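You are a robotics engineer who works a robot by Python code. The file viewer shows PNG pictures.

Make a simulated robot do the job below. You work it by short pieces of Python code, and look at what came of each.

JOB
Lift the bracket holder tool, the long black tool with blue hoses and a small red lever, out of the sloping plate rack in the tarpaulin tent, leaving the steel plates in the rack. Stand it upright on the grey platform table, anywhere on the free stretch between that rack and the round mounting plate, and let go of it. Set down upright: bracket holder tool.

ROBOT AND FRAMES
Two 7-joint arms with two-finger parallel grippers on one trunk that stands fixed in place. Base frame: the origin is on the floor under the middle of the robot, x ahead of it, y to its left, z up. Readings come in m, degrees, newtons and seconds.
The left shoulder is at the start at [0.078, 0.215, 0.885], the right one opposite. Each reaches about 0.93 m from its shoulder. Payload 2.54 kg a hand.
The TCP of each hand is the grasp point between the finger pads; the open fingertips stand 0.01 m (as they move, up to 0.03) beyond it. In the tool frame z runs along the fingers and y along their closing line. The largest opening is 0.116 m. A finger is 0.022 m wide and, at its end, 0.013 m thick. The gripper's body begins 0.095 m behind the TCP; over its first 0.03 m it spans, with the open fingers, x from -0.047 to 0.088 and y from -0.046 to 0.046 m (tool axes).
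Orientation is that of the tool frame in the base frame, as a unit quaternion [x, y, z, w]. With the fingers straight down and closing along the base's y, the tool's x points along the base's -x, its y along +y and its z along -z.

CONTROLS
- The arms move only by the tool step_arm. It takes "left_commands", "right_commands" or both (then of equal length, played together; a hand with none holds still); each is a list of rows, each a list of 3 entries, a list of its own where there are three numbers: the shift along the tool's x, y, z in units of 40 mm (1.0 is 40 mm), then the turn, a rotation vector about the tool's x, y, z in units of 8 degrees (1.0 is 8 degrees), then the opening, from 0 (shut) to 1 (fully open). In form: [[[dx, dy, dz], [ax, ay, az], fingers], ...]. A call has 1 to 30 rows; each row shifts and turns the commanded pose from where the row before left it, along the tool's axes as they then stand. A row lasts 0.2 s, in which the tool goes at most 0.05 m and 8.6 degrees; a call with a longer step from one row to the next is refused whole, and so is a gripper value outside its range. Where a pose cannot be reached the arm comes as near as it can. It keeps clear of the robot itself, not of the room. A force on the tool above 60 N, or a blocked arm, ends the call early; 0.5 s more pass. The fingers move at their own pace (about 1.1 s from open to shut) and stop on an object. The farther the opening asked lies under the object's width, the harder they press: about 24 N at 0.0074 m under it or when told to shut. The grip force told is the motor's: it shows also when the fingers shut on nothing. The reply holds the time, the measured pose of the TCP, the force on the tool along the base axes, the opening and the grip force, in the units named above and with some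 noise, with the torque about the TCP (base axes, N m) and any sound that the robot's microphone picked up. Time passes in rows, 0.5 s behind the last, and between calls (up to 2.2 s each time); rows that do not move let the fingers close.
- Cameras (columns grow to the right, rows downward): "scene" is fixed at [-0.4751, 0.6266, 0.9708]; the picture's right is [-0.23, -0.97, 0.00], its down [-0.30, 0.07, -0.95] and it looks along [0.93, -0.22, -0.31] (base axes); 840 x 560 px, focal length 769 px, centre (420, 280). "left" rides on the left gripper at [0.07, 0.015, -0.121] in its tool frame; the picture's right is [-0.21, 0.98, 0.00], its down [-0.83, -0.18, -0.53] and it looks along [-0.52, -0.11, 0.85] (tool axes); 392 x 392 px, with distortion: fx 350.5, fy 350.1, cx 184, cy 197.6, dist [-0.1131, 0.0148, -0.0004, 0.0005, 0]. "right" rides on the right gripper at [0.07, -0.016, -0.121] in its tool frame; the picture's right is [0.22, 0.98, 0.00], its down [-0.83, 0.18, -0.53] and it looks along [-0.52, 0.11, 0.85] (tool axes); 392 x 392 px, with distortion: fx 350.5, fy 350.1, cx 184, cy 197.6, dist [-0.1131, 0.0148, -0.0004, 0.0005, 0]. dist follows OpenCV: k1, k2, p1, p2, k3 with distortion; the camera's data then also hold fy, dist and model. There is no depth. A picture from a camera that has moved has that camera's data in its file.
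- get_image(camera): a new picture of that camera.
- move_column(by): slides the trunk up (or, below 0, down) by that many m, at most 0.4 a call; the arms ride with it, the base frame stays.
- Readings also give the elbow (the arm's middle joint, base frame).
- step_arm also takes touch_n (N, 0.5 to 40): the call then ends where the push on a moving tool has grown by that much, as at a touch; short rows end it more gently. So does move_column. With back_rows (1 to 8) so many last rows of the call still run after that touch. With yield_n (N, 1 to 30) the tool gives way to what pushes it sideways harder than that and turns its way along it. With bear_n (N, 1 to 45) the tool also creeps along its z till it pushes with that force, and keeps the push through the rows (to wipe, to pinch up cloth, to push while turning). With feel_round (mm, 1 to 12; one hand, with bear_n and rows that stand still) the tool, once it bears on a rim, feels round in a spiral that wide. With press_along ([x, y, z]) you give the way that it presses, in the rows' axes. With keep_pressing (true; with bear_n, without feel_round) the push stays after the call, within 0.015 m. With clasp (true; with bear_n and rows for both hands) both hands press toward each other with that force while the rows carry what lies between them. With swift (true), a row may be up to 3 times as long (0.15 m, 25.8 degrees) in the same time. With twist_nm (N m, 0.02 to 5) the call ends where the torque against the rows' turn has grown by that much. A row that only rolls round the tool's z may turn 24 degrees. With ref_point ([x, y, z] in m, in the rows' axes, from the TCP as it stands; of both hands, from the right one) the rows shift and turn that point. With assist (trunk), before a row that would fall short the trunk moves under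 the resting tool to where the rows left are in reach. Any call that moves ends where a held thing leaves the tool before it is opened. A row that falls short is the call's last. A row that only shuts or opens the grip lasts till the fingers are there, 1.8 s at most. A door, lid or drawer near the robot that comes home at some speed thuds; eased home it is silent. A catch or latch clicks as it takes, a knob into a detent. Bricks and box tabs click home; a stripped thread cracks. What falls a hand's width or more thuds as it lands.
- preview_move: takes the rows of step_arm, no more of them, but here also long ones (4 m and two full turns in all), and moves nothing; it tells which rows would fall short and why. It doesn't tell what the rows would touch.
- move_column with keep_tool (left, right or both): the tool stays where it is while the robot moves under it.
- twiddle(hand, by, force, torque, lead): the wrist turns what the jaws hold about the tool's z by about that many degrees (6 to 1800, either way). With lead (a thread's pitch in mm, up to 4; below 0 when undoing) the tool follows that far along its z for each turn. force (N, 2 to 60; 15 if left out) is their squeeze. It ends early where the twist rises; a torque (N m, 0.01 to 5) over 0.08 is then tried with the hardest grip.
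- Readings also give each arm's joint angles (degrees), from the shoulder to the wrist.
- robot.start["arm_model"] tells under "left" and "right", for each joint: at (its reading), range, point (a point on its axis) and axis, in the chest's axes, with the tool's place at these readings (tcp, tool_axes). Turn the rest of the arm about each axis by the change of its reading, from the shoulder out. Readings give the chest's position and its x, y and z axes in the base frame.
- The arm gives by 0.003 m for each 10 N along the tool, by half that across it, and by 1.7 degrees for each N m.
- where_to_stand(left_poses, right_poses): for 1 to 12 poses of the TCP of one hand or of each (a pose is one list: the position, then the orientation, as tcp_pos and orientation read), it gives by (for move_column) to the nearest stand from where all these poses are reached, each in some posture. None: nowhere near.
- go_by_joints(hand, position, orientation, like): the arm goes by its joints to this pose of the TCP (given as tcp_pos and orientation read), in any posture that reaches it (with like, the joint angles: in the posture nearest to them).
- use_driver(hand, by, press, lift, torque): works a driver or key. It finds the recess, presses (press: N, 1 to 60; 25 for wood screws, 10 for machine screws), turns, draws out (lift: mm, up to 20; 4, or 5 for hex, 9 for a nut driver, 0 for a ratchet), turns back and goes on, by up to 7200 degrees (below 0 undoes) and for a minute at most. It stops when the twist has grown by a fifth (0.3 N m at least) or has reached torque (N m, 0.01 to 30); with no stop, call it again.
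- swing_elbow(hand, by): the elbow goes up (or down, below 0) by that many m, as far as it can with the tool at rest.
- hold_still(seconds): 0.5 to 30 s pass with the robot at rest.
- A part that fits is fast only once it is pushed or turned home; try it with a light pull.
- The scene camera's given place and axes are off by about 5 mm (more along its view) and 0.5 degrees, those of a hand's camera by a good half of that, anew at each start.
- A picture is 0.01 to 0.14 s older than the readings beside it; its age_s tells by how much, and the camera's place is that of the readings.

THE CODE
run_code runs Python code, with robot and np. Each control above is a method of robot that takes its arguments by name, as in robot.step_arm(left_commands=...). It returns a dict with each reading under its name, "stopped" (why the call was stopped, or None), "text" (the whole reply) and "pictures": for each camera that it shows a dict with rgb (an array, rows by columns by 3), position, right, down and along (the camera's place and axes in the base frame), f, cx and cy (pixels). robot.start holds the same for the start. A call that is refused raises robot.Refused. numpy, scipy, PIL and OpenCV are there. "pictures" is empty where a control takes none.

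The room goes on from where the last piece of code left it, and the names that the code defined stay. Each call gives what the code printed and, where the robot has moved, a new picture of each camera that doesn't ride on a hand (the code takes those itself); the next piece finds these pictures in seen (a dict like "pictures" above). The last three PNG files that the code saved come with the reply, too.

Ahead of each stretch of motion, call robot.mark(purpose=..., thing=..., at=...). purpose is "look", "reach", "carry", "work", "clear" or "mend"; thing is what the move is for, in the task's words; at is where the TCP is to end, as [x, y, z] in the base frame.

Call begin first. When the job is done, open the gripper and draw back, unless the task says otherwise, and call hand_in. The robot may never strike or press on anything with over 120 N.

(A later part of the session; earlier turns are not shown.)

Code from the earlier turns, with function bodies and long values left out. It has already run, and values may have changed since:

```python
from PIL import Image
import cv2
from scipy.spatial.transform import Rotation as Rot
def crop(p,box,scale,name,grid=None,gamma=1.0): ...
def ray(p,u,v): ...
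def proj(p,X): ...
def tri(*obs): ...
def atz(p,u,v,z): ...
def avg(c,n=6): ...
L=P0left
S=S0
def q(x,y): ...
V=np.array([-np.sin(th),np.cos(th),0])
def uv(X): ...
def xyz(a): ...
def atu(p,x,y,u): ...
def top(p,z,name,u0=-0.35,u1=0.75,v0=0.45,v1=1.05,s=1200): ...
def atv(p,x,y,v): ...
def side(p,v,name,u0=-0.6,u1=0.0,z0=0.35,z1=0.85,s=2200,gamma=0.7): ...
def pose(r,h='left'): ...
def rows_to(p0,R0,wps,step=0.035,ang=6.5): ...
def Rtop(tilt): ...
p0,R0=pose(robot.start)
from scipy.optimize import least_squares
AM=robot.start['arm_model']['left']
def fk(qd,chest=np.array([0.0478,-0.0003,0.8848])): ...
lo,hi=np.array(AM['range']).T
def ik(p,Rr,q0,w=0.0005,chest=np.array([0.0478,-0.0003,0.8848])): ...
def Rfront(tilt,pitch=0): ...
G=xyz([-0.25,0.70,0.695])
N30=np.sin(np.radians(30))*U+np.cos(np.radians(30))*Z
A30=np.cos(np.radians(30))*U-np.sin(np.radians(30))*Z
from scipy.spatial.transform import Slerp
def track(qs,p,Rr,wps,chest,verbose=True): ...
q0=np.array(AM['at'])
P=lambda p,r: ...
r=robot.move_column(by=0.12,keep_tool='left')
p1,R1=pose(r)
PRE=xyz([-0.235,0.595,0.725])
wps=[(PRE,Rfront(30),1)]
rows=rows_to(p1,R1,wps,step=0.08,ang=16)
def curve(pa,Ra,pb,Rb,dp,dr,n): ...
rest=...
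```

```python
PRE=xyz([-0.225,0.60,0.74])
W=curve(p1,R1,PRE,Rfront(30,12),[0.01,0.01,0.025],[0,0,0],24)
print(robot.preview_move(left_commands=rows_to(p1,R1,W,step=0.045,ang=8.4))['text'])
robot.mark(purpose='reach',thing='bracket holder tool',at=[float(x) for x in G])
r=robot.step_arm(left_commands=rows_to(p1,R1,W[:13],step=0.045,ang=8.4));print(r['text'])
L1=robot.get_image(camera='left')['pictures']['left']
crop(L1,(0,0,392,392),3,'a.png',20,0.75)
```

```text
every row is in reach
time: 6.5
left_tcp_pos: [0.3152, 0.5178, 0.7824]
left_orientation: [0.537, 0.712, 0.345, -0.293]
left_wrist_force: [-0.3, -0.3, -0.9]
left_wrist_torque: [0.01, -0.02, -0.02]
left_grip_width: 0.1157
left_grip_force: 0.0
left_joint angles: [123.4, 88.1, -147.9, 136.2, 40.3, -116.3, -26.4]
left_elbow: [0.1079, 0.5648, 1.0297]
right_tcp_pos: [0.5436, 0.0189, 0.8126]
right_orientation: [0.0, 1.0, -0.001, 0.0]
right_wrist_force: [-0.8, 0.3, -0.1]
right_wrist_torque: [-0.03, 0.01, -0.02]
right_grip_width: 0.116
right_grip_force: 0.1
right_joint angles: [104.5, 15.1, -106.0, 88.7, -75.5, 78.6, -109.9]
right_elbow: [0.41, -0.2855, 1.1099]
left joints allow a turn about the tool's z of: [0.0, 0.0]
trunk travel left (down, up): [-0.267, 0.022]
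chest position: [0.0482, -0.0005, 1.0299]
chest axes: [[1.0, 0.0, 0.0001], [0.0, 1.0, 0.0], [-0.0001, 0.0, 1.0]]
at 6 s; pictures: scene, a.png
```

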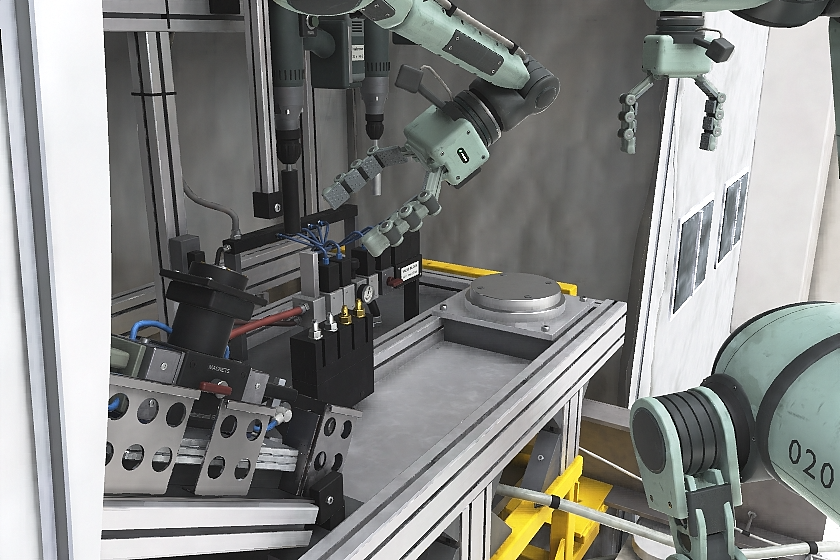

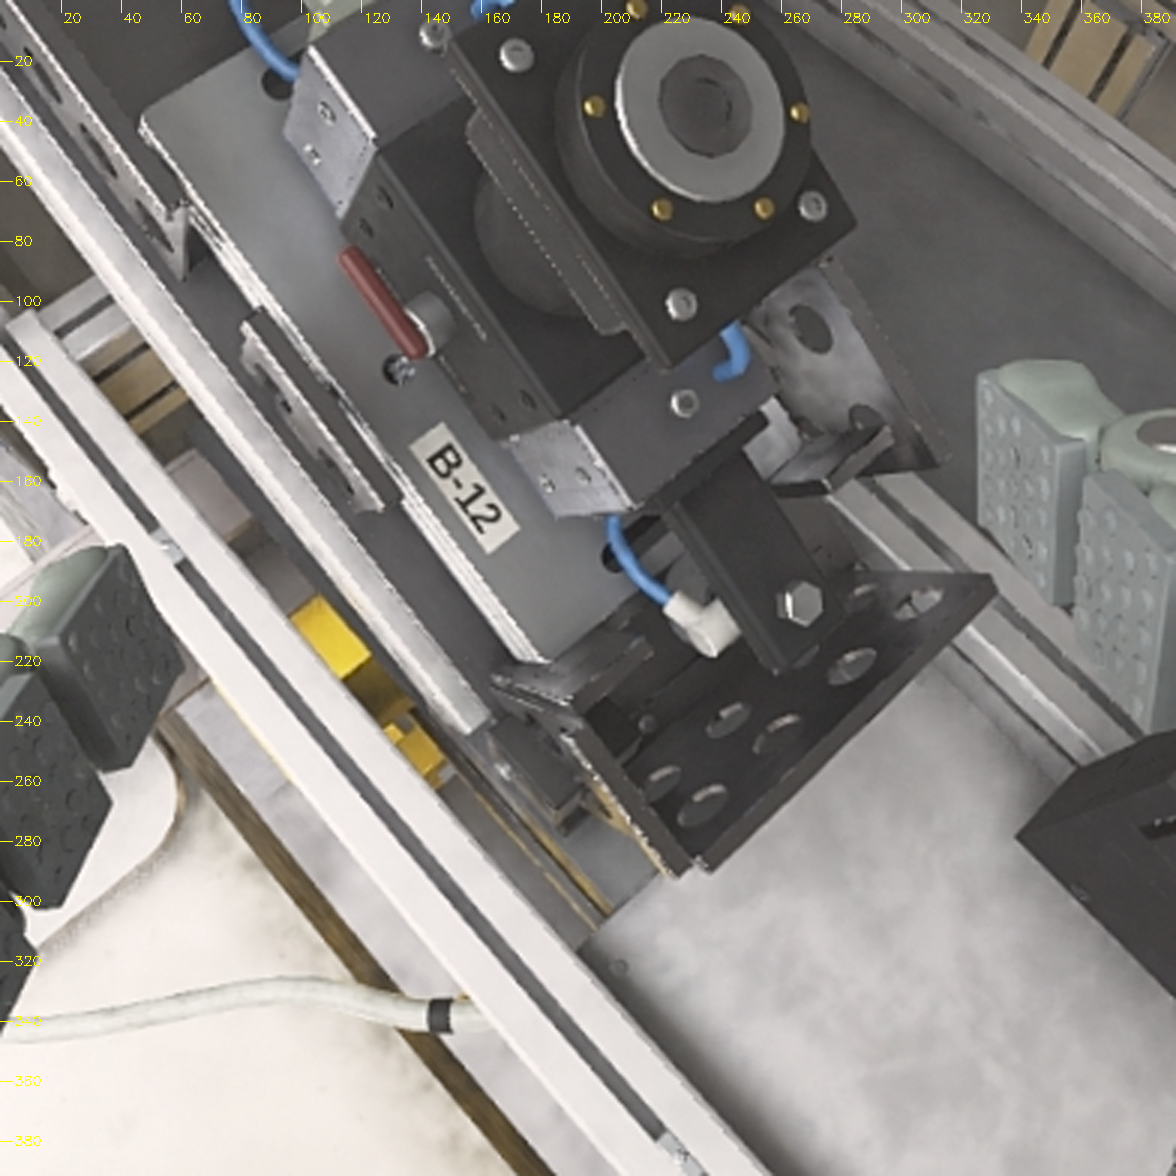

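```python
TR=np.stack([A30,V,N30])
def an(X): return (TR@np.array(X)).round(4)
def from_an(a): return TR.T@np.array(a)
def q3(x,y): return ((x+0.5)/3-0.5,(y+0.5)/3-0.5)
for n,obs in dict(plateFR=[(L1,*q3(670,366)),(S,266,301)],plateFL=[(L1,*q3(451,40)),(S,208.5,279.5)],bolt=[(L1,*q3(801,604)),(L,353.5,103.5),(S,281,378)],
   leverL=[(L1,*q3(346,258)),(S,203,385)],leverR=[(L1,*q3(419,350)),(S,230,390)],screw=[(L1,*q3(583,474)),(S,257,385)],screw2=[(L1,*q3(325,111)),(S,163,365)],
   steelcorner=[(L1,*q3(548,660)),(S,297,449)],pbFL=[(L1,*q3(516,54)),(S,209,277.5)],floorscrew=[(L1,*q3(620,966)),(L,*q(531,123))],blockc=[(L1,*q3(1016,835)),(L,*q(692,416))]).items():
    X,e=tri(*obs);print(n,uv(X),an(X),e)
print('G',an(G),'PRE',an(PRE))
p2,R2=pose(r)
print(robot.preview_move(left_commands=rows_to(p2,R2,W[13:],step=0.045,ang=8.4))['text'])
print(robot.preview_move(left_commands=rows_to(p2,R2,W[13:]+rest,step=0.09,ang=16))['text'])
```

```text
plateFR [-0.2002  0.6701  0.6894] [-0.5181  0.6701  0.4969] [0.0009, 0.0009]
plateFL [-0.2798  0.6687  0.7367] [-0.6107  0.6687  0.4981] [0.0014, 0.0014]
bolt [-0.1492  0.7032  0.5678] [-0.4131  0.7032  0.4171] [0.0007, 0.0002, 0.0005]
leverL [-0.318  0.646  0.642] [-0.5964  0.646   0.397 ] [0.0009, 0.0009]
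leverR [-0.2849  0.647   0.6235] [-0.5585  0.647   0.3975] [0.0022, 0.0022]
screw [-0.2258  0.6672  0.5991] [-0.4951  0.6672  0.4059] [0.001, 0.001]
screw2 [-0.3473  0.6651  0.6702] [-0.6359  0.6651  0.4068] [0.0012, 0.0012]
steelcorner [-0.204   0.6328  0.5189] [-0.4361  0.6328  0.3474] [0.0005, 0.0005]
pbFL [-0.2691  0.6795  0.7337] [-0.5999  0.6795  0.5008] [0.0011, 0.0011]
floorscrew [-0.0978  0.5849  0.399 ] [-0.2842  0.5849  0.2967] [0.0006, 0.0006]
blockc [-0.0174  0.7601  0.4265] [-0.2283  0.7601  0.3607] [0.0012, 0.0012]
G [-0.564   0.7     0.4769] PRE [-0.5649  0.6     0.5284]
left hand would fall short: row 1, 2, 3, 4, 5, 6, 7, 8, 9, 10, 11 (row 1: joint 3, 6 at its end (1 is at the shoulder); short by 0.008 m and 7.0 degrees; another posture of the arm reaches the last pose; with assist the robot looks for a place from which the rows are in reach)
left hand would fall short: row 1, 2, 3, 4, 5, 6, 7, 8, 9, 10, 11, 12, 13, 14, 15, 16, 17, 18, 19, 20 (row 1: joint 3, 6 at its end (1 is at the shoulder); short by 0.008 m and 7.0 degrees; another posture of the arm reaches the last pose; with assist the robot looks for a place from which the rows are in reach)
at 6 s; pictures: scene
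```

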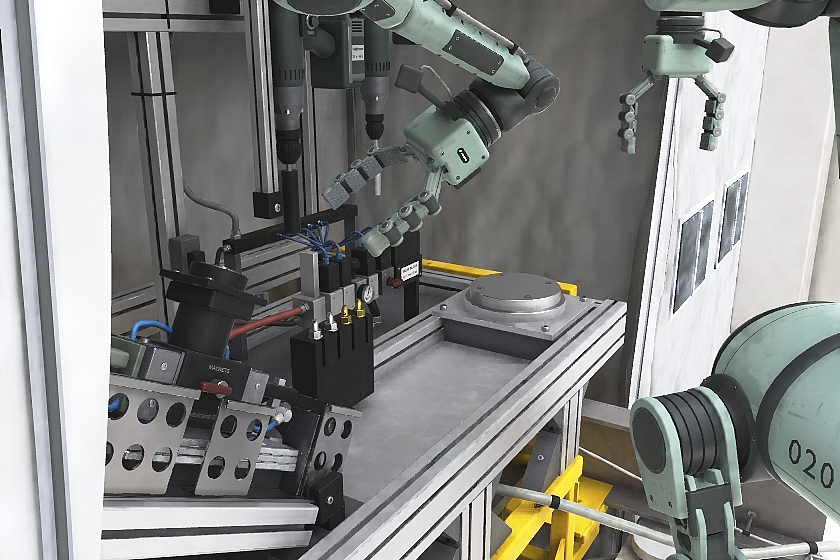

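```python
q2=np.array(r['left_joint angles']);CH=np.array(r['chest position'])
print(fk(q2,CH)[0],p2)
PRE=from_an([-0.564,0.595,0.50]);RP=Rfront(30,4)
for like in ([-50,40,25,120,-70,-50,-85],[-50,70,0,120,-60,-80,-70],[-45,15,30,120,-80,-30,-80],[120,130,-140,120,-60,-60,-80],[110,110,-140,120,-50,-90,-60],[110,145,-130,120,-60,-50,-80]):
    x,e=ik(PRE,RP,np.array(like,float),w=0.0003,chest=CH)
    print(x.round(0),round(e,3))
    for s in np.linspace(0,1,7):
        a,b,pts=fk(q2+(x-q2)*s,CH);print('      tcp',uv(a).round(2),'wrist',uv(pts[5]).round(2),'elbow',uv(pts[3]).round(2))
    track(x,PRE,RP,rest,CH)
```

```text
[0.31551909 0.51746386 0.78142066] [0.3152 0.5178 0.7824]
[-66.  25.  26. 123. -75. -43. -87.] 0.0
      tcp [-0.15  0.59  0.78] wrist [-0.01  0.46  0.92] elbow [-0.33  0.47  1.03]
      tcp [-0.02  0.64  0.78] wrist [0.04 0.45 0.9 ] elbow [-0.27  0.51  1.02]
      tcp [0.13 0.62 0.76] wrist [0.08 0.41 0.87] elbow [-0.23  0.52  0.95]
      tcp [0.21 0.57 0.75] wrist [0.1  0.38 0.84] elbow [-0.22  0.48  0.85]
      tcp [0.17 0.59 0.74] wrist [0.07 0.38 0.79] elbow [-0.27  0.38  0.78]
      tcp [0.   0.62 0.7 ] wrist [-0.04  0.39  0.73] elbow [-0.34  0.24  0.78]
      tcp [-0.24  0.6   0.72] wrist [-0.23  0.36  0.73] elbow [-0.4   0.11  0.89]
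    [-53.  35.  27. 105. -77. -39. -79.] elbow [-0.4   0.2   0.85] err 0.000 maxstep 4 j4 120
    [-57.  39.  32. 120. -57. -44. -98.] elbow [-0.41  0.21  0.87] err 0.001 maxstep 5 j4 120
    [  -3.   19.  -12.  111.  -64.  -64. -105.] elbow [-0.18  0.29  0.7 ] err 0.000 maxstep 4 j4 123
    [  5.  13. -23.  66. -87. -63. -64.] elbow [-0.11  0.29  0.69] err 0.000 maxstep 6 j4 108
    [ -9.  10. -26.  91. -89. -71. -78.] elbow [-0.16  0.22  0.69] err 0.000 maxstep 5 j4 91
[ -58.   98.  -33.  123.  -40. -110.  -47.] 0.0
      tcp [-0.15  0.59  0.78] wrist [-0.01  0.46  0.92] elbow [-0.33  0.47  1.03]
      tcp [-0.18  0.6   0.76] wrist [-0.03  0.46  0.87] elbow [-0.34  0.46  1.02]
      tcp [-0.22  0.6   0.74] wrist [-0.07  0.45  0.82] elbow [-0.34  0.46  1.02]
      tcp [-0.25  0.61  0.74] wrist [-0.11  0.43  0.79] elbow [-0.35  0.45  1.03]
      tcp [-0.27  0.62  0.74] wrist [-0.15  0.41  0.76] elbow [-0.34  0.46  1.04]
      tcp [-0.26  0.61  0.74] wrist [-0.19  0.39  0.74] elbow [-0.33  0.47  1.04]
      tcp [-0.24  0.6   0.72] wrist [-0.23  0.36  0.73] elbow [-0.32  0.48  1.04]
    [-55.  94. -25. 105. -41. -93. -46.] elbow [-0.33  0.47  1.03] err 0.000 maxstep 4 j4 120
    [ -45.  113.  -37.  120.  -28. -100.  -41.] elbow [-0.26  0.51  1.11] err 0.001 maxstep 6 j4 120
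    [ -66.  147.   14.  121.   18. -100.  -22.] elbow [-0.04  0.54  1.13] err 0.584 maxstep 11 j4 125
    [-66. 147.   7. 117.  15. -75. -17.] elbow [-0.04  0.54  1.13] err 2.273 maxstep 2 j4 121
    [-66. 147.  13. 130.  18. -91. -18.] elbow [-0.04  0.54  1.13] err 2.221 maxstep 3 j4 130
[-59.  13.  32. 123. -78. -30. -92.] 0.0
      tcp [-0.15  0.59  0.78] wrist [-0.01  0.46  0.92] elbow [-0.33  0.47  1.03]
      tcp [0.01 0.65 0.79] wrist [0.05 0.45 0.91] elbow [-0.26  0.51  1.03]
      tcp [0.19 0.6  0.79] wrist [0.11 0.41 0.89] elbow [-0.2   0.53  0.95]
      tcp [0.28 0.55 0.81] wrist [0.13 0.38 0.87] elbow [-0.19  0.48  0.84]
      tcp [0.23 0.59 0.8 ] wrist [0.1  0.39 0.83] elbow [-0.23  0.37  0.75]
      tcp [0.04 0.63 0.74] wrist [-0.02  0.41  0.75] elbow [-0.3   0.22  0.74]
      tcp [-0.24  0.6   0.72] wrist [-0.23  0.36  0.73] elbow [-0.36  0.07  0.84]
    [-46.  24.  33. 105. -82. -27. -84.] elbow [-0.36  0.16  0.8 ] err 0.000 maxstep 4 j4 120
    [ -52.   32.   34.  120.  -56.  -37. -106.] elbow [-0.39  0.19  0.84] err 0.001 maxstep 8 j4 120
    [  -4.   12.   -7.  111.  -67.  -57. -109.] elbow [-0.15  0.25  0.69] err 0.000 maxstep 3 j4 123
    [  4.  10. -18.  66. -92. -60. -64.] elbow [-0.11  0.27  0.69] err 0.000 maxstep 6 j4 108
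    [-11.   5. -21.  91. -94. -66. -78.] elbow [-0.15  0.19  0.68] err 0.000 maxstep 5 j4 91
[  65.   98. -147.  123.  -50. -100.  -58.] 0.001
      tcp [-0.15  0.59  0.78] wrist [-0.01  0.46  0.92] elbow [-0.33  0.47  1.03]
      tcp [-0.17  0.61  0.76] wrist [-0.03  0.46  0.87] elbow [-0.34  0.46  1.02]
      tcp [-0.19  0.62  0.74] wrist [-0.06  0.45  0.83] elbow [-0.34  0.46  1.01]
      tcp [-0.21  0.63  0.73] wrist [-0.09  0.43  0.79] elbow [-0.35  0.45  1.01]
      tcp [-0.23  0.63  0.73] wrist [-0.13  0.41  0.76] elbow [-0.36  0.44  1.01]
      tcp [-0.24  0.62  0.72] wrist [-0.18  0.39  0.74] elbow [-0.37  0.43  1.02]
      tcp [-0.24  0.6   0.72] wrist [-0.23  0.36  0.73] elbow [-0.38  0.42  1.03]
    [  68.   93. -143.  105.  -46.  -89.  -51.] elbow [-0.36  0.44  1.02] err 0.000 maxstep 4 j4 120
    [  71.  106. -130.  120.  -47.  -79.  -68.] elbow [-0.4   0.39  1.04] err 0.000 maxstep 5 j4 120
    [  71.   53. -116.  111.  -16. -110.  -56.] elbow [-0.15  0.54  0.95] err 0.000 maxstep 4 j4 123
    [  49.   29. -116.   66.  -16.  -99.  -37.] elbow [-0.05  0.48  0.82] err 0.000 maxstep 6 j4 108
    [  35.   34.  -96.   91.  -37. -115.  -57.] elbow [-0.11  0.45  0.78] err 0.002 maxstep 11 j4 91
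[  65.   98. -147.  123.  -50. -100.  -58.] 0.0
      tcp [-0.15  0.59  0.78] wrist [-0.01  0.46  0.92] elbow [-0.33  0.47  1.03]
      tcp [-0.17  0.61  0.76] wrist [-0.03  0.46  0.87] elbow [-0.34  0.46  1.02]
      tcp [-0.19  0.62  0.74] wrist [-0.06  0.45  0.83] elbow [-0.34  0.46  1.01]
      tcp [-0.21  0.63  0.73] wrist [-0.09  0.43  0.79] elbow [-0.35  0.45  1.01]
      tcp [-0.23  0.63  0.73] wrist [-0.13  0.41  0.76] elbow [-0.36  0.44  1.01]
      tcp [-0.24  0.62  0.72] wrist [-0.18  0.39  0.74] elbow [-0.37  0.43  1.02]
      tcp [-0.24  0.6   0.72] wrist [-0.23  0.36  0.73] elbow [-0.38  0.42  1.03]
    [  68.   93. -143.  105.  -46.  -89.  -51.] elbow [-0.36  0.44  1.02] err 0.000 maxstep 4 j4 120
    [  71.  106. -130.  120.  -47.  -79.  -68.] elbow [-0.4   0.39  1.04] err 0.000 maxstep 5 j4 120
    [  71.   53. -116.  111.  -16. -110.  -56.] elbow [-0.15  0.54  0.95] err 0.000 maxstep 4 j4 123
    [  49.   29. -116.   66.  -16.  -99.  -37.] elbow [-0.05  0.48  0.82] err 0.000 maxstep 6 j4 108
    [  35.   34.  -96.   91.  -37. -115.  -57.] elbow [-0.11  0.45  0.78] err 0.002 maxstep 11 j4 91
[ 103.  147. -147.  126.  -65.  -45.  -85.] 0.391
      tcp [-0.15  0.59  0.78] wrist [-0.01  0.46  0.92] elbow [-0.33  0.47  1.03]
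      tcp [-0.15  0.62  0.75] wrist [-0.04  0.47  0.89] elbow [-0.36  0.43  1.  ]
      tcp [-0.17  0.65  0.74] wrist [-0.08  0.47  0.86] elbow [-0.39  0.39  0.97]
      tcp [-0.19  0.66  0.74] wrist [-0.12  0.46  0.84] elbow [-0.42  0.33  0.95]
      tcp [-0.22  0.66  0.75] wrist [-0.17  0.44  0.81] elbow [-0.43  0.27  0.94]
      tcp [-0.24  0.64  0.75] wrist [-0.21  0.41  0.79] elbow [-0.44  0.21  0.94]
      tcp [-0.25  0.61  0.74] wrist [-0.25  0.37  0.77] elbow [-0.43  0.15  0.95]
    [ 125.  147. -147.  107.  -73.  -31.  -83.] elbow [-0.4   0.18  0.85] err 0.355 maxstep 5 j4 123
    [ 127.  146. -147.  120.  -56.  -39. -103.] elbow [-0.4   0.19  0.85] err 0.176 maxstep 6 j4 120
    [ 147.  147. -147.  135.    3.  -41. -137.] elbow [-0.34  0.24  0.78] err 2.084 maxstep 4 j4 135
    [ 142.  147. -147.  119.   27.  -27. -156.] elbow [-0.36  0.23  0.79] err 3.315 maxstep 4 j4 134
    [ 126.  147. -147.  139.    3.  -33. -128.] elbow [-0.4   0.19  0.85] err 3.275 maxstep 6 j4 139
at 6 s; pictures: none, as the robot has not moved
```

```python
boxes=[((-0.612,0.667,0.465),(-0.516,0.765,0.52)),((-0.75,0.64,0.3),(-0.40,0.78,0.44)),((-0.85,0.59,0.2),(-0.37,0.80,0.415))]
hp=[[x,y,z] for x in(-0.013,0.013) for y in(-0.078,-0.058,0.058,0.078) for z in(0.01,-0.02,-0.05,-0.07)]+[[x,y,z] for x in(-0.047,0.088) for y in(-0.046,0.046) for z in (-0.095,-0.15)]
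def clear(a,b):
    X=(TR@(a+b.apply(hp)).T).T
    return min(np.linalg.norm(np.maximum(np.maximum(np.array(l)-X,X-np.array(h_)),0),axis=1).min() for l,h_ in boxes)
def ikj(p,Rr,q0,j,val,chest):
    def f(x):
        a,b,_=fk(x,chest);return np.r_[(a-p)*10,(b*Rr.inv()).as_rotvec()*3,0.01*(x[j]-val)]
    s=least_squares(f,np.clip(q0,lo+1,hi-1),bounds=(lo,hi));return s.x,np.linalg.norm(s.fun[:6])
for pre,pit in (([-0.564,0.60,0.51],5),([-0.55,0.60,0.53],10)):
  PRE=from_an(pre);RP=Rfront(30,pit);print(pre)
  for j2 in (45,60,70,80,90):
    x,e=ikj(PRE,RP,np.array([-55,j2,0,120,-60,-70,-70.]),1,j2,CH)
    ps=[fk(q2+(x-q2)*s,CH) for s in np.linspace(0,1,21)]
    print(x.round(0),round(e,3),'clear %.3f'%min(clear(a,b) for a,b,_ in ps),'mid',uv(ps[10][0]).round(2),'minz %.3f'%min(a[2] for a,b,_ in ps))
  for j3 in (-140,-125):
    x,e=ikj(PRE,RP,np.array([65,98,-140,123,-50,-100,-58.]),2,j3,CH)
    ps=[fk(q2+(x-q2)*s,CH) for s in np.linspace(0,1,21)]
    print(x.round(0),round(e,3),'clear %.3f'%min(clear(a,b) for a,b,_ in ps),'mid',uv(ps[10][0]).round(2),'minz %.3f'%min(a[2] for a,b,_ in ps))
```

```text
[-0.564, 0.6, 0.51]
[-66.  29.  25. 125. -69. -49. -91.] 0.08 clear 0.037 mid [0.19 0.58 0.74] minz 0.693
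[-66.  33.  23. 124. -68. -53. -90.] 0.152 clear 0.036 mid [0.16 0.59 0.73] minz 0.686
[-66.  37.  20. 123. -67. -58. -89.] 0.211 clear 0.036 mid [0.14 0.6  0.73] minz 0.681
[   5.   95.  -90.  125.  -44. -104.  -54.] 0.035 clear 0.016 mid [-0.22  0.62  0.73] minz 0.721
[   5.   96.  -90.  125.  -44. -104.  -54.] 0.013 clear 0.016 mid [-0.22  0.62  0.73] minz 0.723
[  60.  100. -140.  125.  -49.  -98.  -60.] 0.0 clear 0.018 mid [-0.21  0.63  0.74] minz 0.724
[  43.   97. -125.  125.  -47. -100.  -57.] 0.0 clear 0.017 mid [-0.21  0.62  0.74] minz 0.724
[-0.55, 0.6, 0.53]
[ -66.   33.   24.  131.  -55.  -56. -102.] 0.066 clear 0.049 mid [0.16 0.56 0.73] minz 0.694
[ -66.   38.   22.  130.  -55.  -61. -100.] 0.142 clear 0.048 mid [0.14 0.58 0.72] minz 0.689
[-66.  42.  19. 130. -55. -66. -98.] 0.202 clear 0.049 mid [0.11 0.59 0.72] minz 0.684
[  11.   97.  -90.  131.  -38. -102.  -60.] 0.043 clear 0.033 mid [-0.2   0.61  0.74] minz 0.731
[  11.   98.  -90.  131.  -38. -101.  -60.] 0.019 clear 0.033 mid [-0.2   0.61  0.74] minz 0.733
[  67.  104. -140.  131.  -44.  -93.  -68.] 0.0 clear 0.040 mid [-0.19  0.62  0.74] minz 0.732
[  50.  100. -125.  131.  -41.  -96.  -65.] 0.0 clear 0.038 mid [-0.2   0.62  0.74] minz 0.733
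at 6 s; pictures: none, as the robot has not moved
```

```python
PRE=from_an([-0.55,0.598,0.53]);RP=Rfront(30,10)
x,e=ikj(PRE,RP,np.array([50,100,-125,131,-41,-96,-65.]),2,-120,CH);print(x.round(1),e)
robot.mark(purpose='reach',thing='bracket holder tool',at=[float(v) for v in PRE])
r=robot.go_by_joints(hand='left',position=PRE.tolist(),orientation=RP.as_quat().tolist(),like=x.tolist());print(r['text'])
L2=robot.get_image(camera='left')['pictures']['left']
crop(L2,(0,0,392,392),3,'a.png',20,0.7)
```

```text
[  43.7   99.4 -120.   131.5  -40.7  -97.6  -63.6] 1.6478402261239133e-13
time: 9.9
left_tcp_pos: [0.2794, 0.5694, 0.7322]
left_orientation: [0.747, 0.127, 0.5, -0.418]
left_wrist_force: [-1.7, 0.3, 0.4]
left_wrist_torque: [0.02, 0.0, -0.02]
left_grip_width: 0.1157
left_grip_force: 0.0
left_joint angles: [74.1, 105.2, -145.6, 131.5, -45.0, -91.9, -70.0]
left_elbow: [-0.0035, 0.5519, 1.0389]
right_tcp_pos: [0.5436, 0.0188, 0.8124]
right_orientation: [0.0, 1.0, 0.0, 0.0]
right_wrist_force: [-0.1, -0.3, -0.2]
right_wrist_torque: [0.01, 0.01, 0.01]
right_grip_width: 0.116
right_grip_force: 0.1
right_joint angles: [104.4, 15.2, -106.0, 88.8, -75.6, 78.5, -109.9]
right_elbow: [0.41, -0.2855, 1.1099]
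trunk travel left (down, up): [-0.267, 0.022]
chest position: [0.0484, -0.0005, 1.0303]
chest axes: [[1.0, 0.0, -0.0001], [0.0, 1.0, 0.0], [0.0001, 0.0, 1.0]]
at 10 s; pictures: scene, a.png
```

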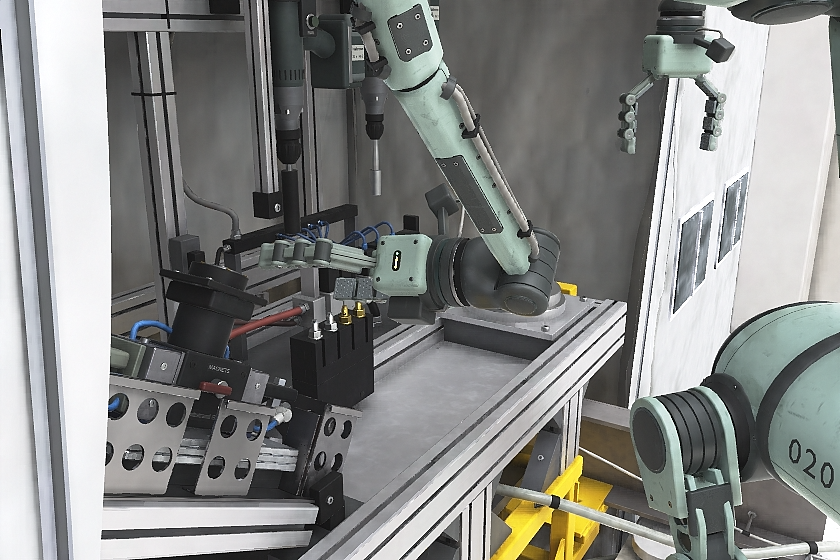

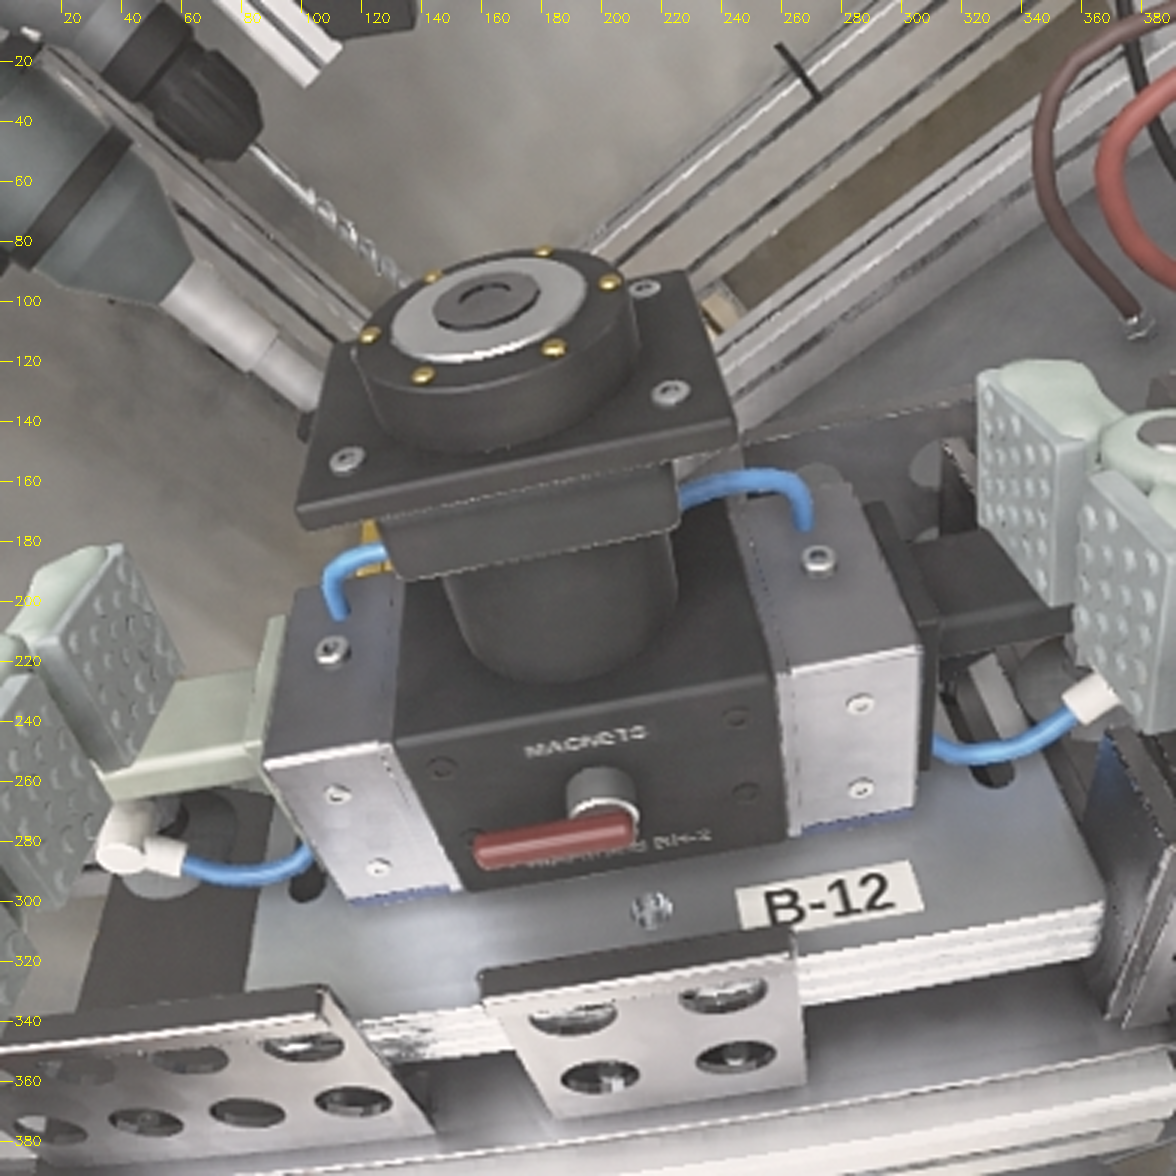

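```python
for n,obs in dict(pbFL=[(L1,*q3(516,54)),(L2,*q3(346,457)),(S,209,277.5)],pbFR=[(L1,*q3(681,303)),(L2,*q3(670,390))],pbBR=[(L1,*q3(812,205)),(L2,*q3(644,286))],
  plateFR=[(L1,*q3(670,366)),(L2,*q3(735,417)),(S,266,301)],plateFL=[(L1,*q3(451,40)),(L2,*q3(298,506))],plateBR=[(L1,*q3(857,221)),(L2,*q3(686,270))],
  gold1=[(L1,*q3(594,106)),(L2,*q3(422,375))],gold2=[(L1,*q3(661,209)),(L2,*q3(554,348))],
  screwR=[(L1,*q3(583,474)),(S,257,385),(L2,*q3(860,704))],screwL=[(L1,*q3(325,111)),(S,163,365),(L2,*q3(338,794))],
  topR=[(L1,*q3(684,402)),(L2,*q3(818,558))],topL=[(L1,*q3(433,34)),(L2,*q3(331,649))],
  steel=[(L1,*q3(548,660)),(S,297,449),(L2,*q3(1100,902))],blockFL=[(S,211,307.5),(L2,*q3(398,578))],blockFR=[(S,249.5,320),(L2,*q3(679,524))],
  baseR=[(L1,*q3(556,517)),(L2,*q3(914,806))],aluTR=[(L1,*q3(634,507)),(L2,*q3(920,648))],hoseR=[(L1,*q3(717,375)),(L2,*q3(805,528))]).items():
    X,e=tri(*obs);print(n,an(X),e)
def rect(p,axis,val,r0,r1,name,s=3000,gamma=0.65,st=0.02):
    xs=np.arange(r0[0],r0[1],1/s);ys=np.arange(r1[1],r1[0],-1/s)
    XX,YY=np.meshgrid(xs,ys)
    X=XX[...,None]*A30+(val*V+YY[...,None]*N30 if axis=='v' else val*N30+YY[...,None]*V)-p['position']
    c=np.stack([X@p['right'],X@p['down'],X@p['along']],-1)
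    x=c[...,0]/c[...,2];y=c[...,1]/c[...,2]
    if 'dist' in p:
        k=p['dist'];r2=x*x+y*y;f=1+k[0]*r2+k[1]*r2*r2;x=x*f;y=y*f
    im=cv2.remap(p['rgb'],(p['cx']+p['f']*x).astype('f4'),(p['cy']+p.get('fy',p['f'])*y).astype('f4'),cv2.INTER_CUBIC)
    im=((im/255.)**gamma*255).astype('u1')
    for u in np.arange(r0[0],r0[1],st):
        X=int((u-r0[0])*s);cv2.line(im,(X,0),(X,im.shape[0]),(0,200,200),1);cv2.putText(im,'%.2f'%u,(X+2,14),0,0.4,(255,0,0),1)
    for z in np.arange(r1[0],r1[1],st):
        Y=int((r1[1]-z)*s);cv2.line(im,(0,Y),(im.shape[1],Y),(0,200,200),1);cv2.putText(im,'%.2f'%z,(2,Y-2),0,0.4,(255,0,0),1)
    Image.fromarray(im).save(name)
rect(L2,'v',0.675,(-0.78,-0.36),(0.30,0.56),'a.png')
rect(S,'v',0.675,(-0.78,-0.36),(0.30,0.56),'b.png')
crop(seen['scene'],(140,170,500,420),4,'c.png',20,0.7)
```

```text
pbFL [-0.5989  0.6802  0.501 ] [0.0018, 0.0013, 0.0009]
pbFR [-0.5283  0.6807  0.5014] [0.0018, 0.0018]
pbBR [-0.5289  0.7279  0.5025] [0.0019, 0.0019]
plateFR [-0.5165  0.671   0.4974] [0.0022, 0.002, 0.0007]
plateFL [-0.6101  0.6705  0.4978] [0.0017, 0.0017]
plateBR [-0.5175  0.7412  0.498 ] [0.0022, 0.0022]
gold1 [-0.5775  0.6815  0.5162] [0.0014, 0.0014]
gold2 [-0.5498  0.6815  0.516 ] [0.0016, 0.0016]
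screwR [-0.4933  0.6678  0.4059] [0.0023, 0.0004, 0.0021]
screwL [-0.6343  0.6662  0.4063] [0.0026, 0.0006, 0.0022]
topR [-0.4955  0.7034  0.4266] [0.0019, 0.0019]
topL [-0.6332  0.7027  0.4257] [0.0019, 0.0019]
steel [-0.435   0.633   0.3472] [0.0014, 0.0001, 0.0013]
blockFL [-0.5934  0.6702  0.4725] [0.001, 0.001]
blockFR [-0.5296  0.6732  0.4716] [0.0, 0.0]
baseR [-0.4791  0.6654  0.3603] [0.0025, 0.0025]
aluTR [-0.4772  0.6709  0.4201] [0.0019, 0.0019]
hoseR [-0.4954  0.7208  0.4231] [0.0019, 0.0019]
at 10 s; pictures: a.png, b.png, c.png
```

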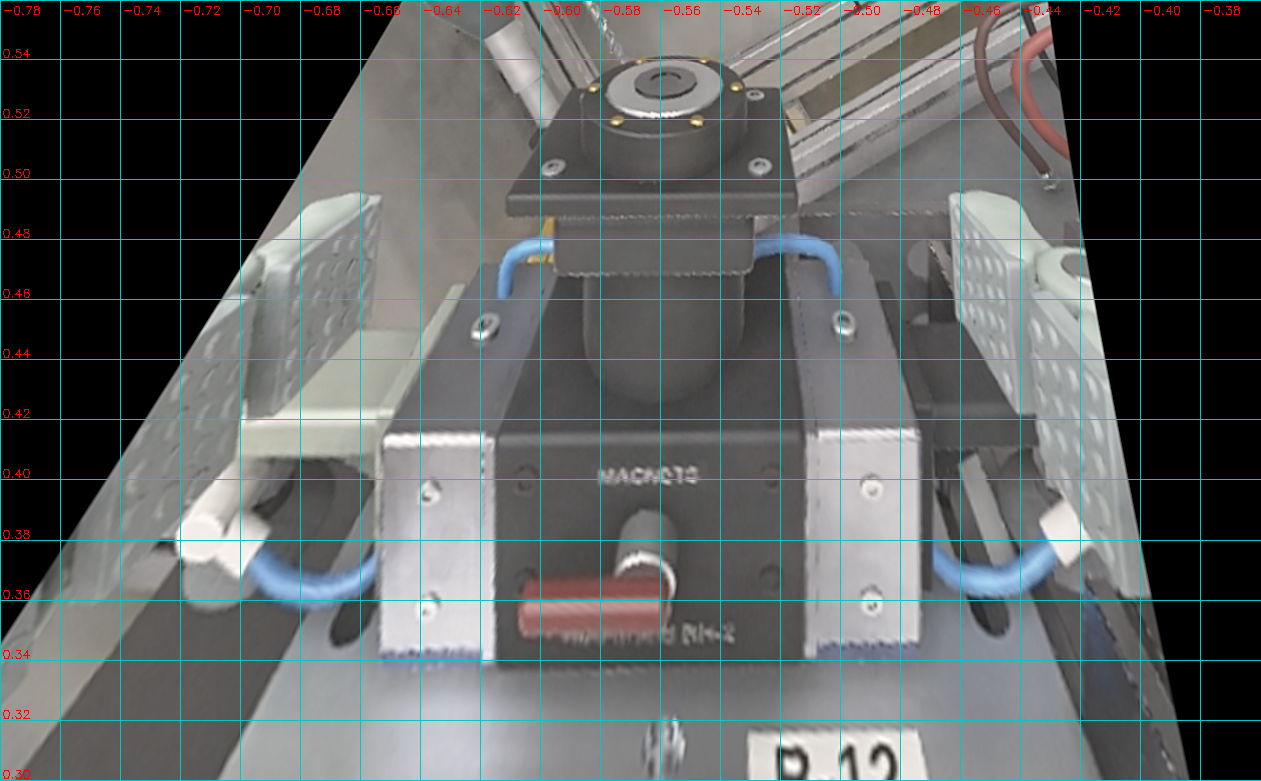

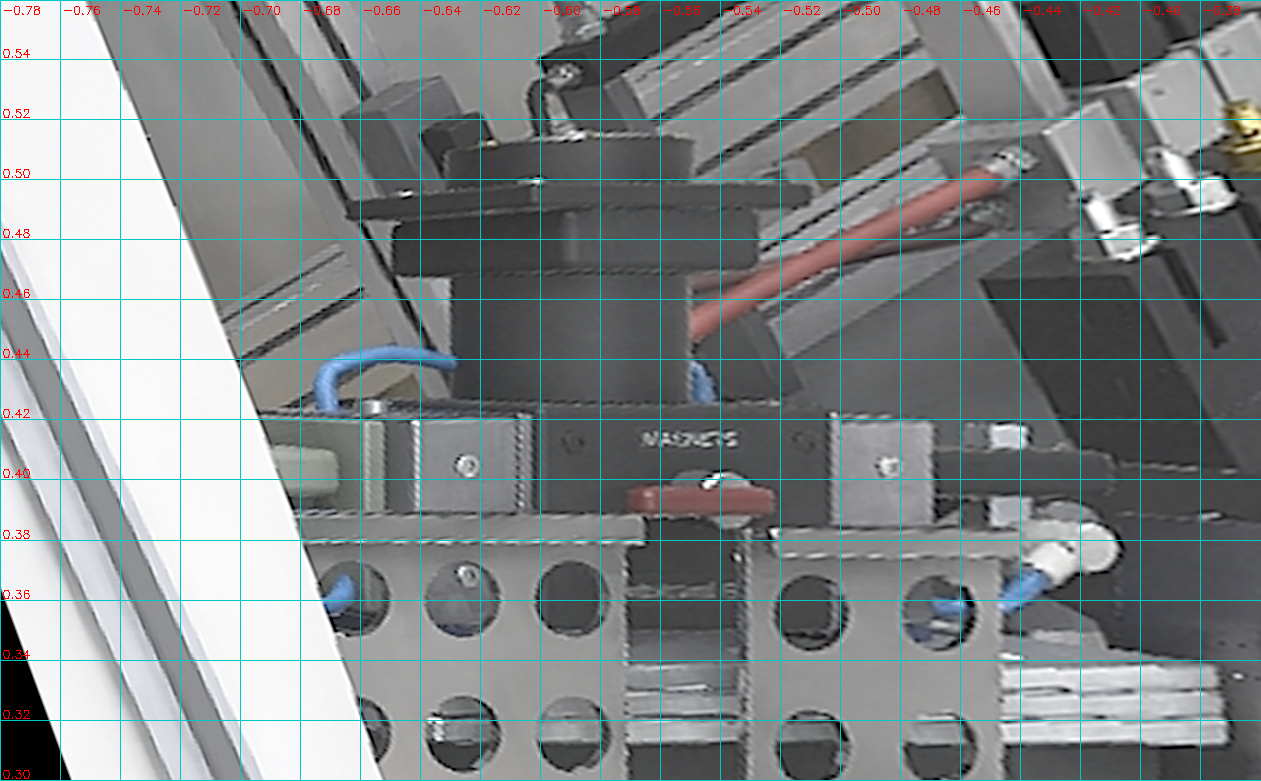

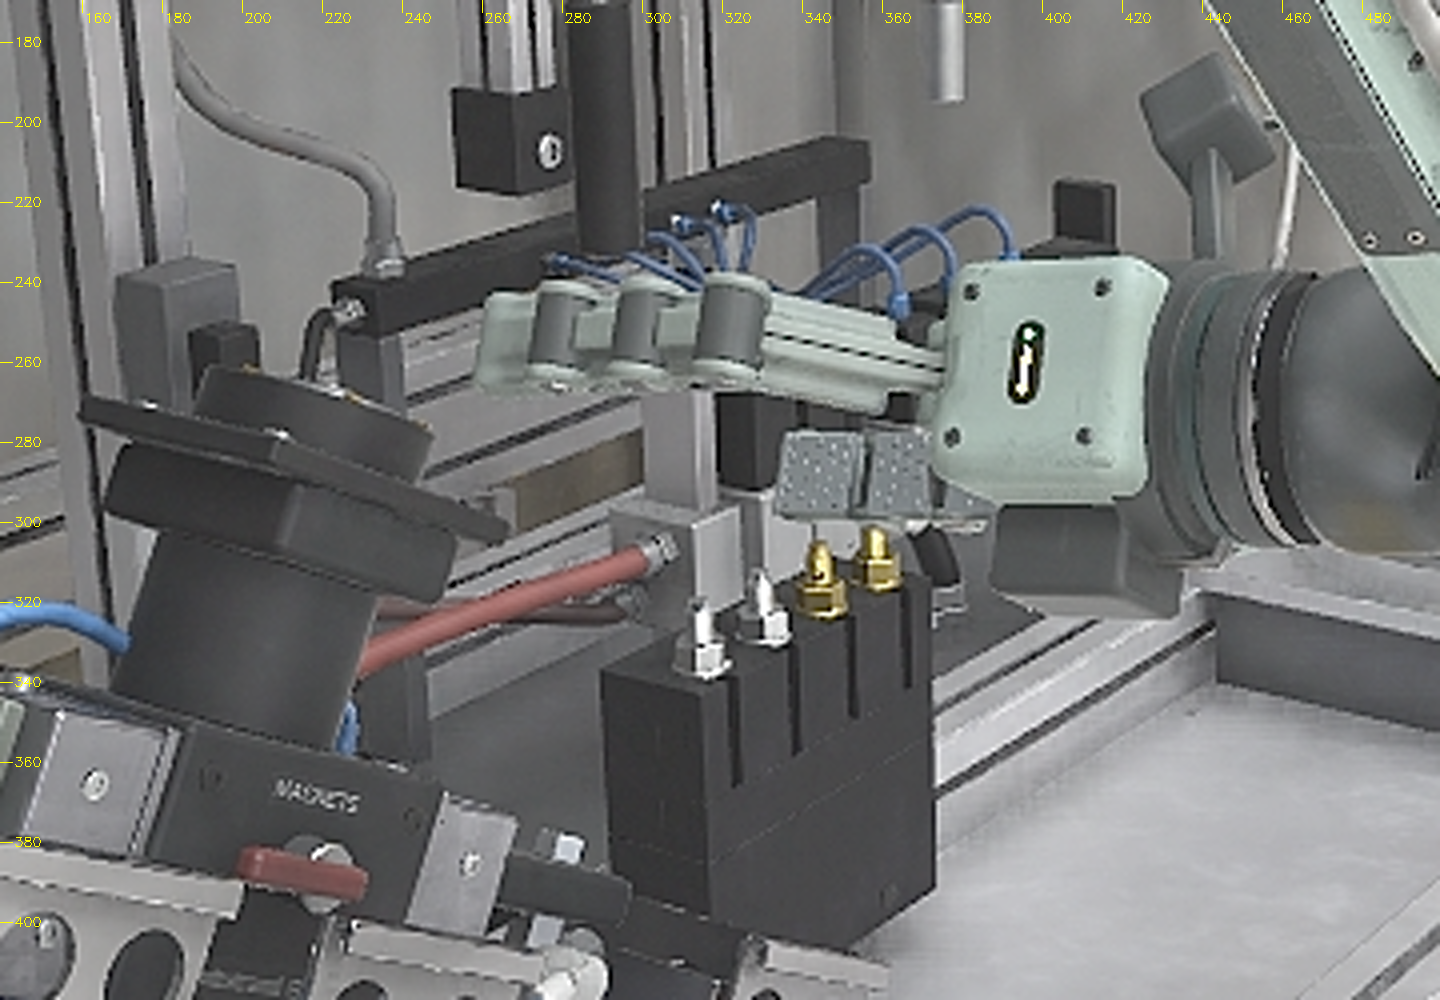

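```python
p3,R3=pose(r)
G=from_an([-0.5637,0.708,0.4745])
app=[(from_an([-0.558,0.622,0.499]),Rfront(30,4),1),(from_an([-0.5637,0.65,0.479]),Rfront(30,0),1),(from_an([-0.5637,0.68,0.4745]),Rfront(30),1),(G,Rfront(30),1)]
LIFT=G+0.09*N30;print(uv(G),uv(LIFT))
def bez(P,s):
    P=[np.array(p,float) for p in P]
    while len(P)>1:P=[a*(1-s)+b*s for a,b in zip(P[:-1],P[1:])]
    return P[0]
def carry(start,end,n=16,g=0):
    s0=uv(start);out=[]
    for s in np.linspace(0,1,n+1)[1:]:
        p=bez([s0,s0+[0.07,0,0.035],[end[0]-0.01,end[1],0.76],end],s)
        k=np.clip((s-0.08)/0.67,0,1);k=k*k*(3-2*k)
        out.append((xyz(p),Rfront(30*(1-k)),g))
    return out
C=carry(LIFT,[0.16,0.68,0.55])
for p,Rr,g in C:
    pts=[p+Rr.apply([-0.127,y,0]) for y in (-0.17,0,0.17)]
    print(uv(p).round(3),[tuple(an(x)[[0,2]].round(3)) for x in pts[:1]],[round(x[2],3) for x in pts])
print(robot.preview_move(left_commands=rows_to(p3,R3,app,step=0.03))['text'])
print(robot.preview_move(left_commands=rows_to(p3,R3,app+[(LIFT,Rfront(30),0)]+C+[(xyz([0.16,0.68,0.52]),Rfront(0),0),(xyz([0.16,0.58,0.54]),Rfront(0),0)],step=0.06,ang=10))['text'])
```

```text
[-0.2509  0.708   0.6928] [-0.2059  0.708   0.7707]
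[-0.19   0.708  0.776] [(np.float64(-0.723), np.float64(0.45))] [np.float64(0.751), np.float64(0.666), np.float64(0.581)]
[-0.17   0.707  0.78 ] [(np.float64(-0.707), np.float64(0.462))] [np.float64(0.753), np.float64(0.669), np.float64(0.585)]
[-0.147  0.705  0.781] [(np.float64(-0.683), np.float64(0.47))] [np.float64(0.749), np.float64(0.669), np.float64(0.589)]
[-0.121  0.704  0.78 ] [(np.float64(-0.653), np.float64(0.475))] [np.float64(0.738), np.float64(0.666), np.float64(0.593)]
[-0.092  0.702  0.777] [(np.float64(-0.618), np.float64(0.477))] [np.float64(0.722), np.float64(0.659), np.float64(0.597)]
[-0.062  0.699  0.772] [(np.float64(-0.578), np.float64(0.477))] [np.float64(0.702), np.float64(0.651), np.float64(0.599)]
[-0.031  0.697  0.763] [(np.float64(-0.536), np.float64(0.475))] [np.float64(0.679), np.float64(0.64), np.float64(0.6)]
[-0.     0.694  0.752] [(np.float64(-0.491), np.float64(0.473))] [np.float64(0.655), np.float64(0.627), np.float64(0.599)]
[0.03  0.691 0.738] [(np.float64(-0.446), np.float64(0.468))] [np.float64(0.629), np.float64(0.612), np.float64(0.595)]
[0.058 0.689 0.721] [(np.float64(-0.403), np.float64(0.463))] [np.float64(0.603), np.float64(0.594), np.float64(0.586)]
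[0.085 0.686 0.701] [(np.float64(-0.363), np.float64(0.456))] [np.float64(0.576), np.float64(0.574), np.float64(0.572)]
[0.108 0.684 0.678] [(np.float64(-0.329), np.float64(0.446))] [np.float64(0.551), np.float64(0.551), np.float64(0.551)]
[0.128 0.683 0.651] [(np.float64(-0.298), np.float64(0.433))] [np.float64(0.524), np.float64(0.524), np.float64(0.524)]
[0.144 0.681 0.621] [(np.float64(-0.269), np.float64(0.415))] [np.float64(0.494), np.float64(0.494), np.float64(0.494)]
[0.155 0.68  0.588] [(np.float64(-0.243), np.float64(0.391))] [np.float64(0.46), np.float64(0.46), np.float64(0.46)]
[0.16 0.68 0.55] [(np.float64(-0.22), np.float64(0.361))] [np.float64(0.423), np.float64(0.423), np.float64(0.423)]
every row is in reach
every row is in reach
at 10 s; pictures: scene
```

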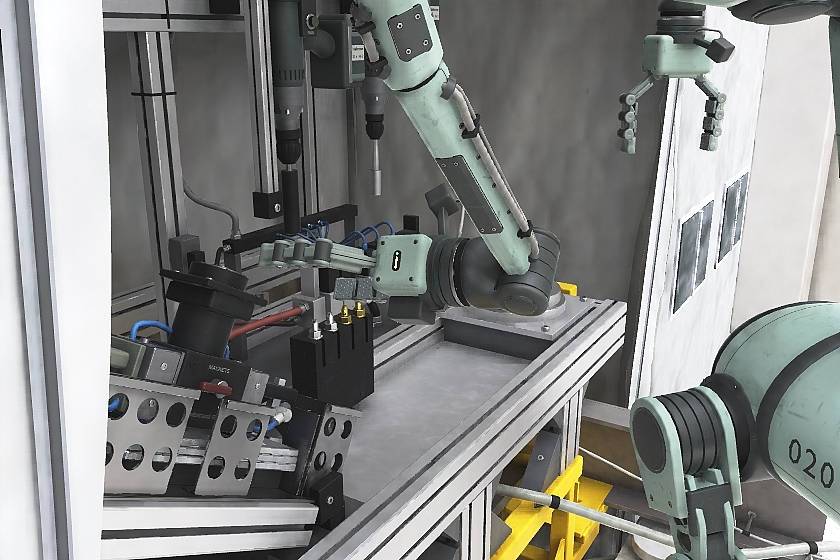

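```python
robot.mark(purpose='reach',thing='bracket holder tool',at=[float(v) for v in G])
r=robot.step_arm(left_commands=rows_to(PRE,RP,app,step=0.02));print(r['text'])
p4,R4=pose(r);print(an(p4),np.degrees((Rfront(30).inv()*R4).as_rotvec()))
L3=robot.get_image(camera='left')['pictures']['left']
crop(L3,(0,0,392,392),3,'a.png',20,0.7)
S3=robot.get_image(camera='scene')['pictures']['scene']
crop(S3,(100,200,400,440),4,'c.png',20,0.7)
```

```text
time: 12.1
left_tcp_pos: [0.3302, 0.6753, 0.6922]
left_orientation: [0.702, 0.089, 0.562, -0.428]
left_wrist_force: [-0.2, -0.6, -0.6]
left_wrist_torque: [0.01, -0.01, 0.0]
left_grip_width: 0.1157
left_grip_force: 0.0
left_joint angles: [59.6, 92.9, -133.6, 104.8, -45.3, -87.5, -50.5]
left_elbow: [0.069, 0.5652, 1.015]
right_tcp_pos: [0.5436, 0.0188, 0.8125]
right_orientation: [0.0, 1.0, 0.0, 0.0]
right_wrist_force: [0.4, 1.2, 0.8]
right_wrist_torque: [0.03, -0.01, 0.01]
right_grip_width: 0.116
right_grip_force: 0.1
right_joint angles: [104.9, 15.2, -105.8, 88.7, -75.1, 78.9, -110.0]
right_elbow: [0.4138, -0.288, 1.108]
left joints allow a turn about the tool's z of: [120.0, -220.0]
trunk travel left (down, up): [-0.259, 0.03]
chest position: [0.0492, -0.0011, 1.0265]
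chest axes: [[1.0, 0.0, 0.0], [0.0, 1.0, 0.0], [0.0, 0.0, 1.0]]
[-0.5639  0.7084  0.4737] [ 0.05270736 -0.1428091   0.06611315]
at 12 s; pictures: scene, a.png, c.png
```

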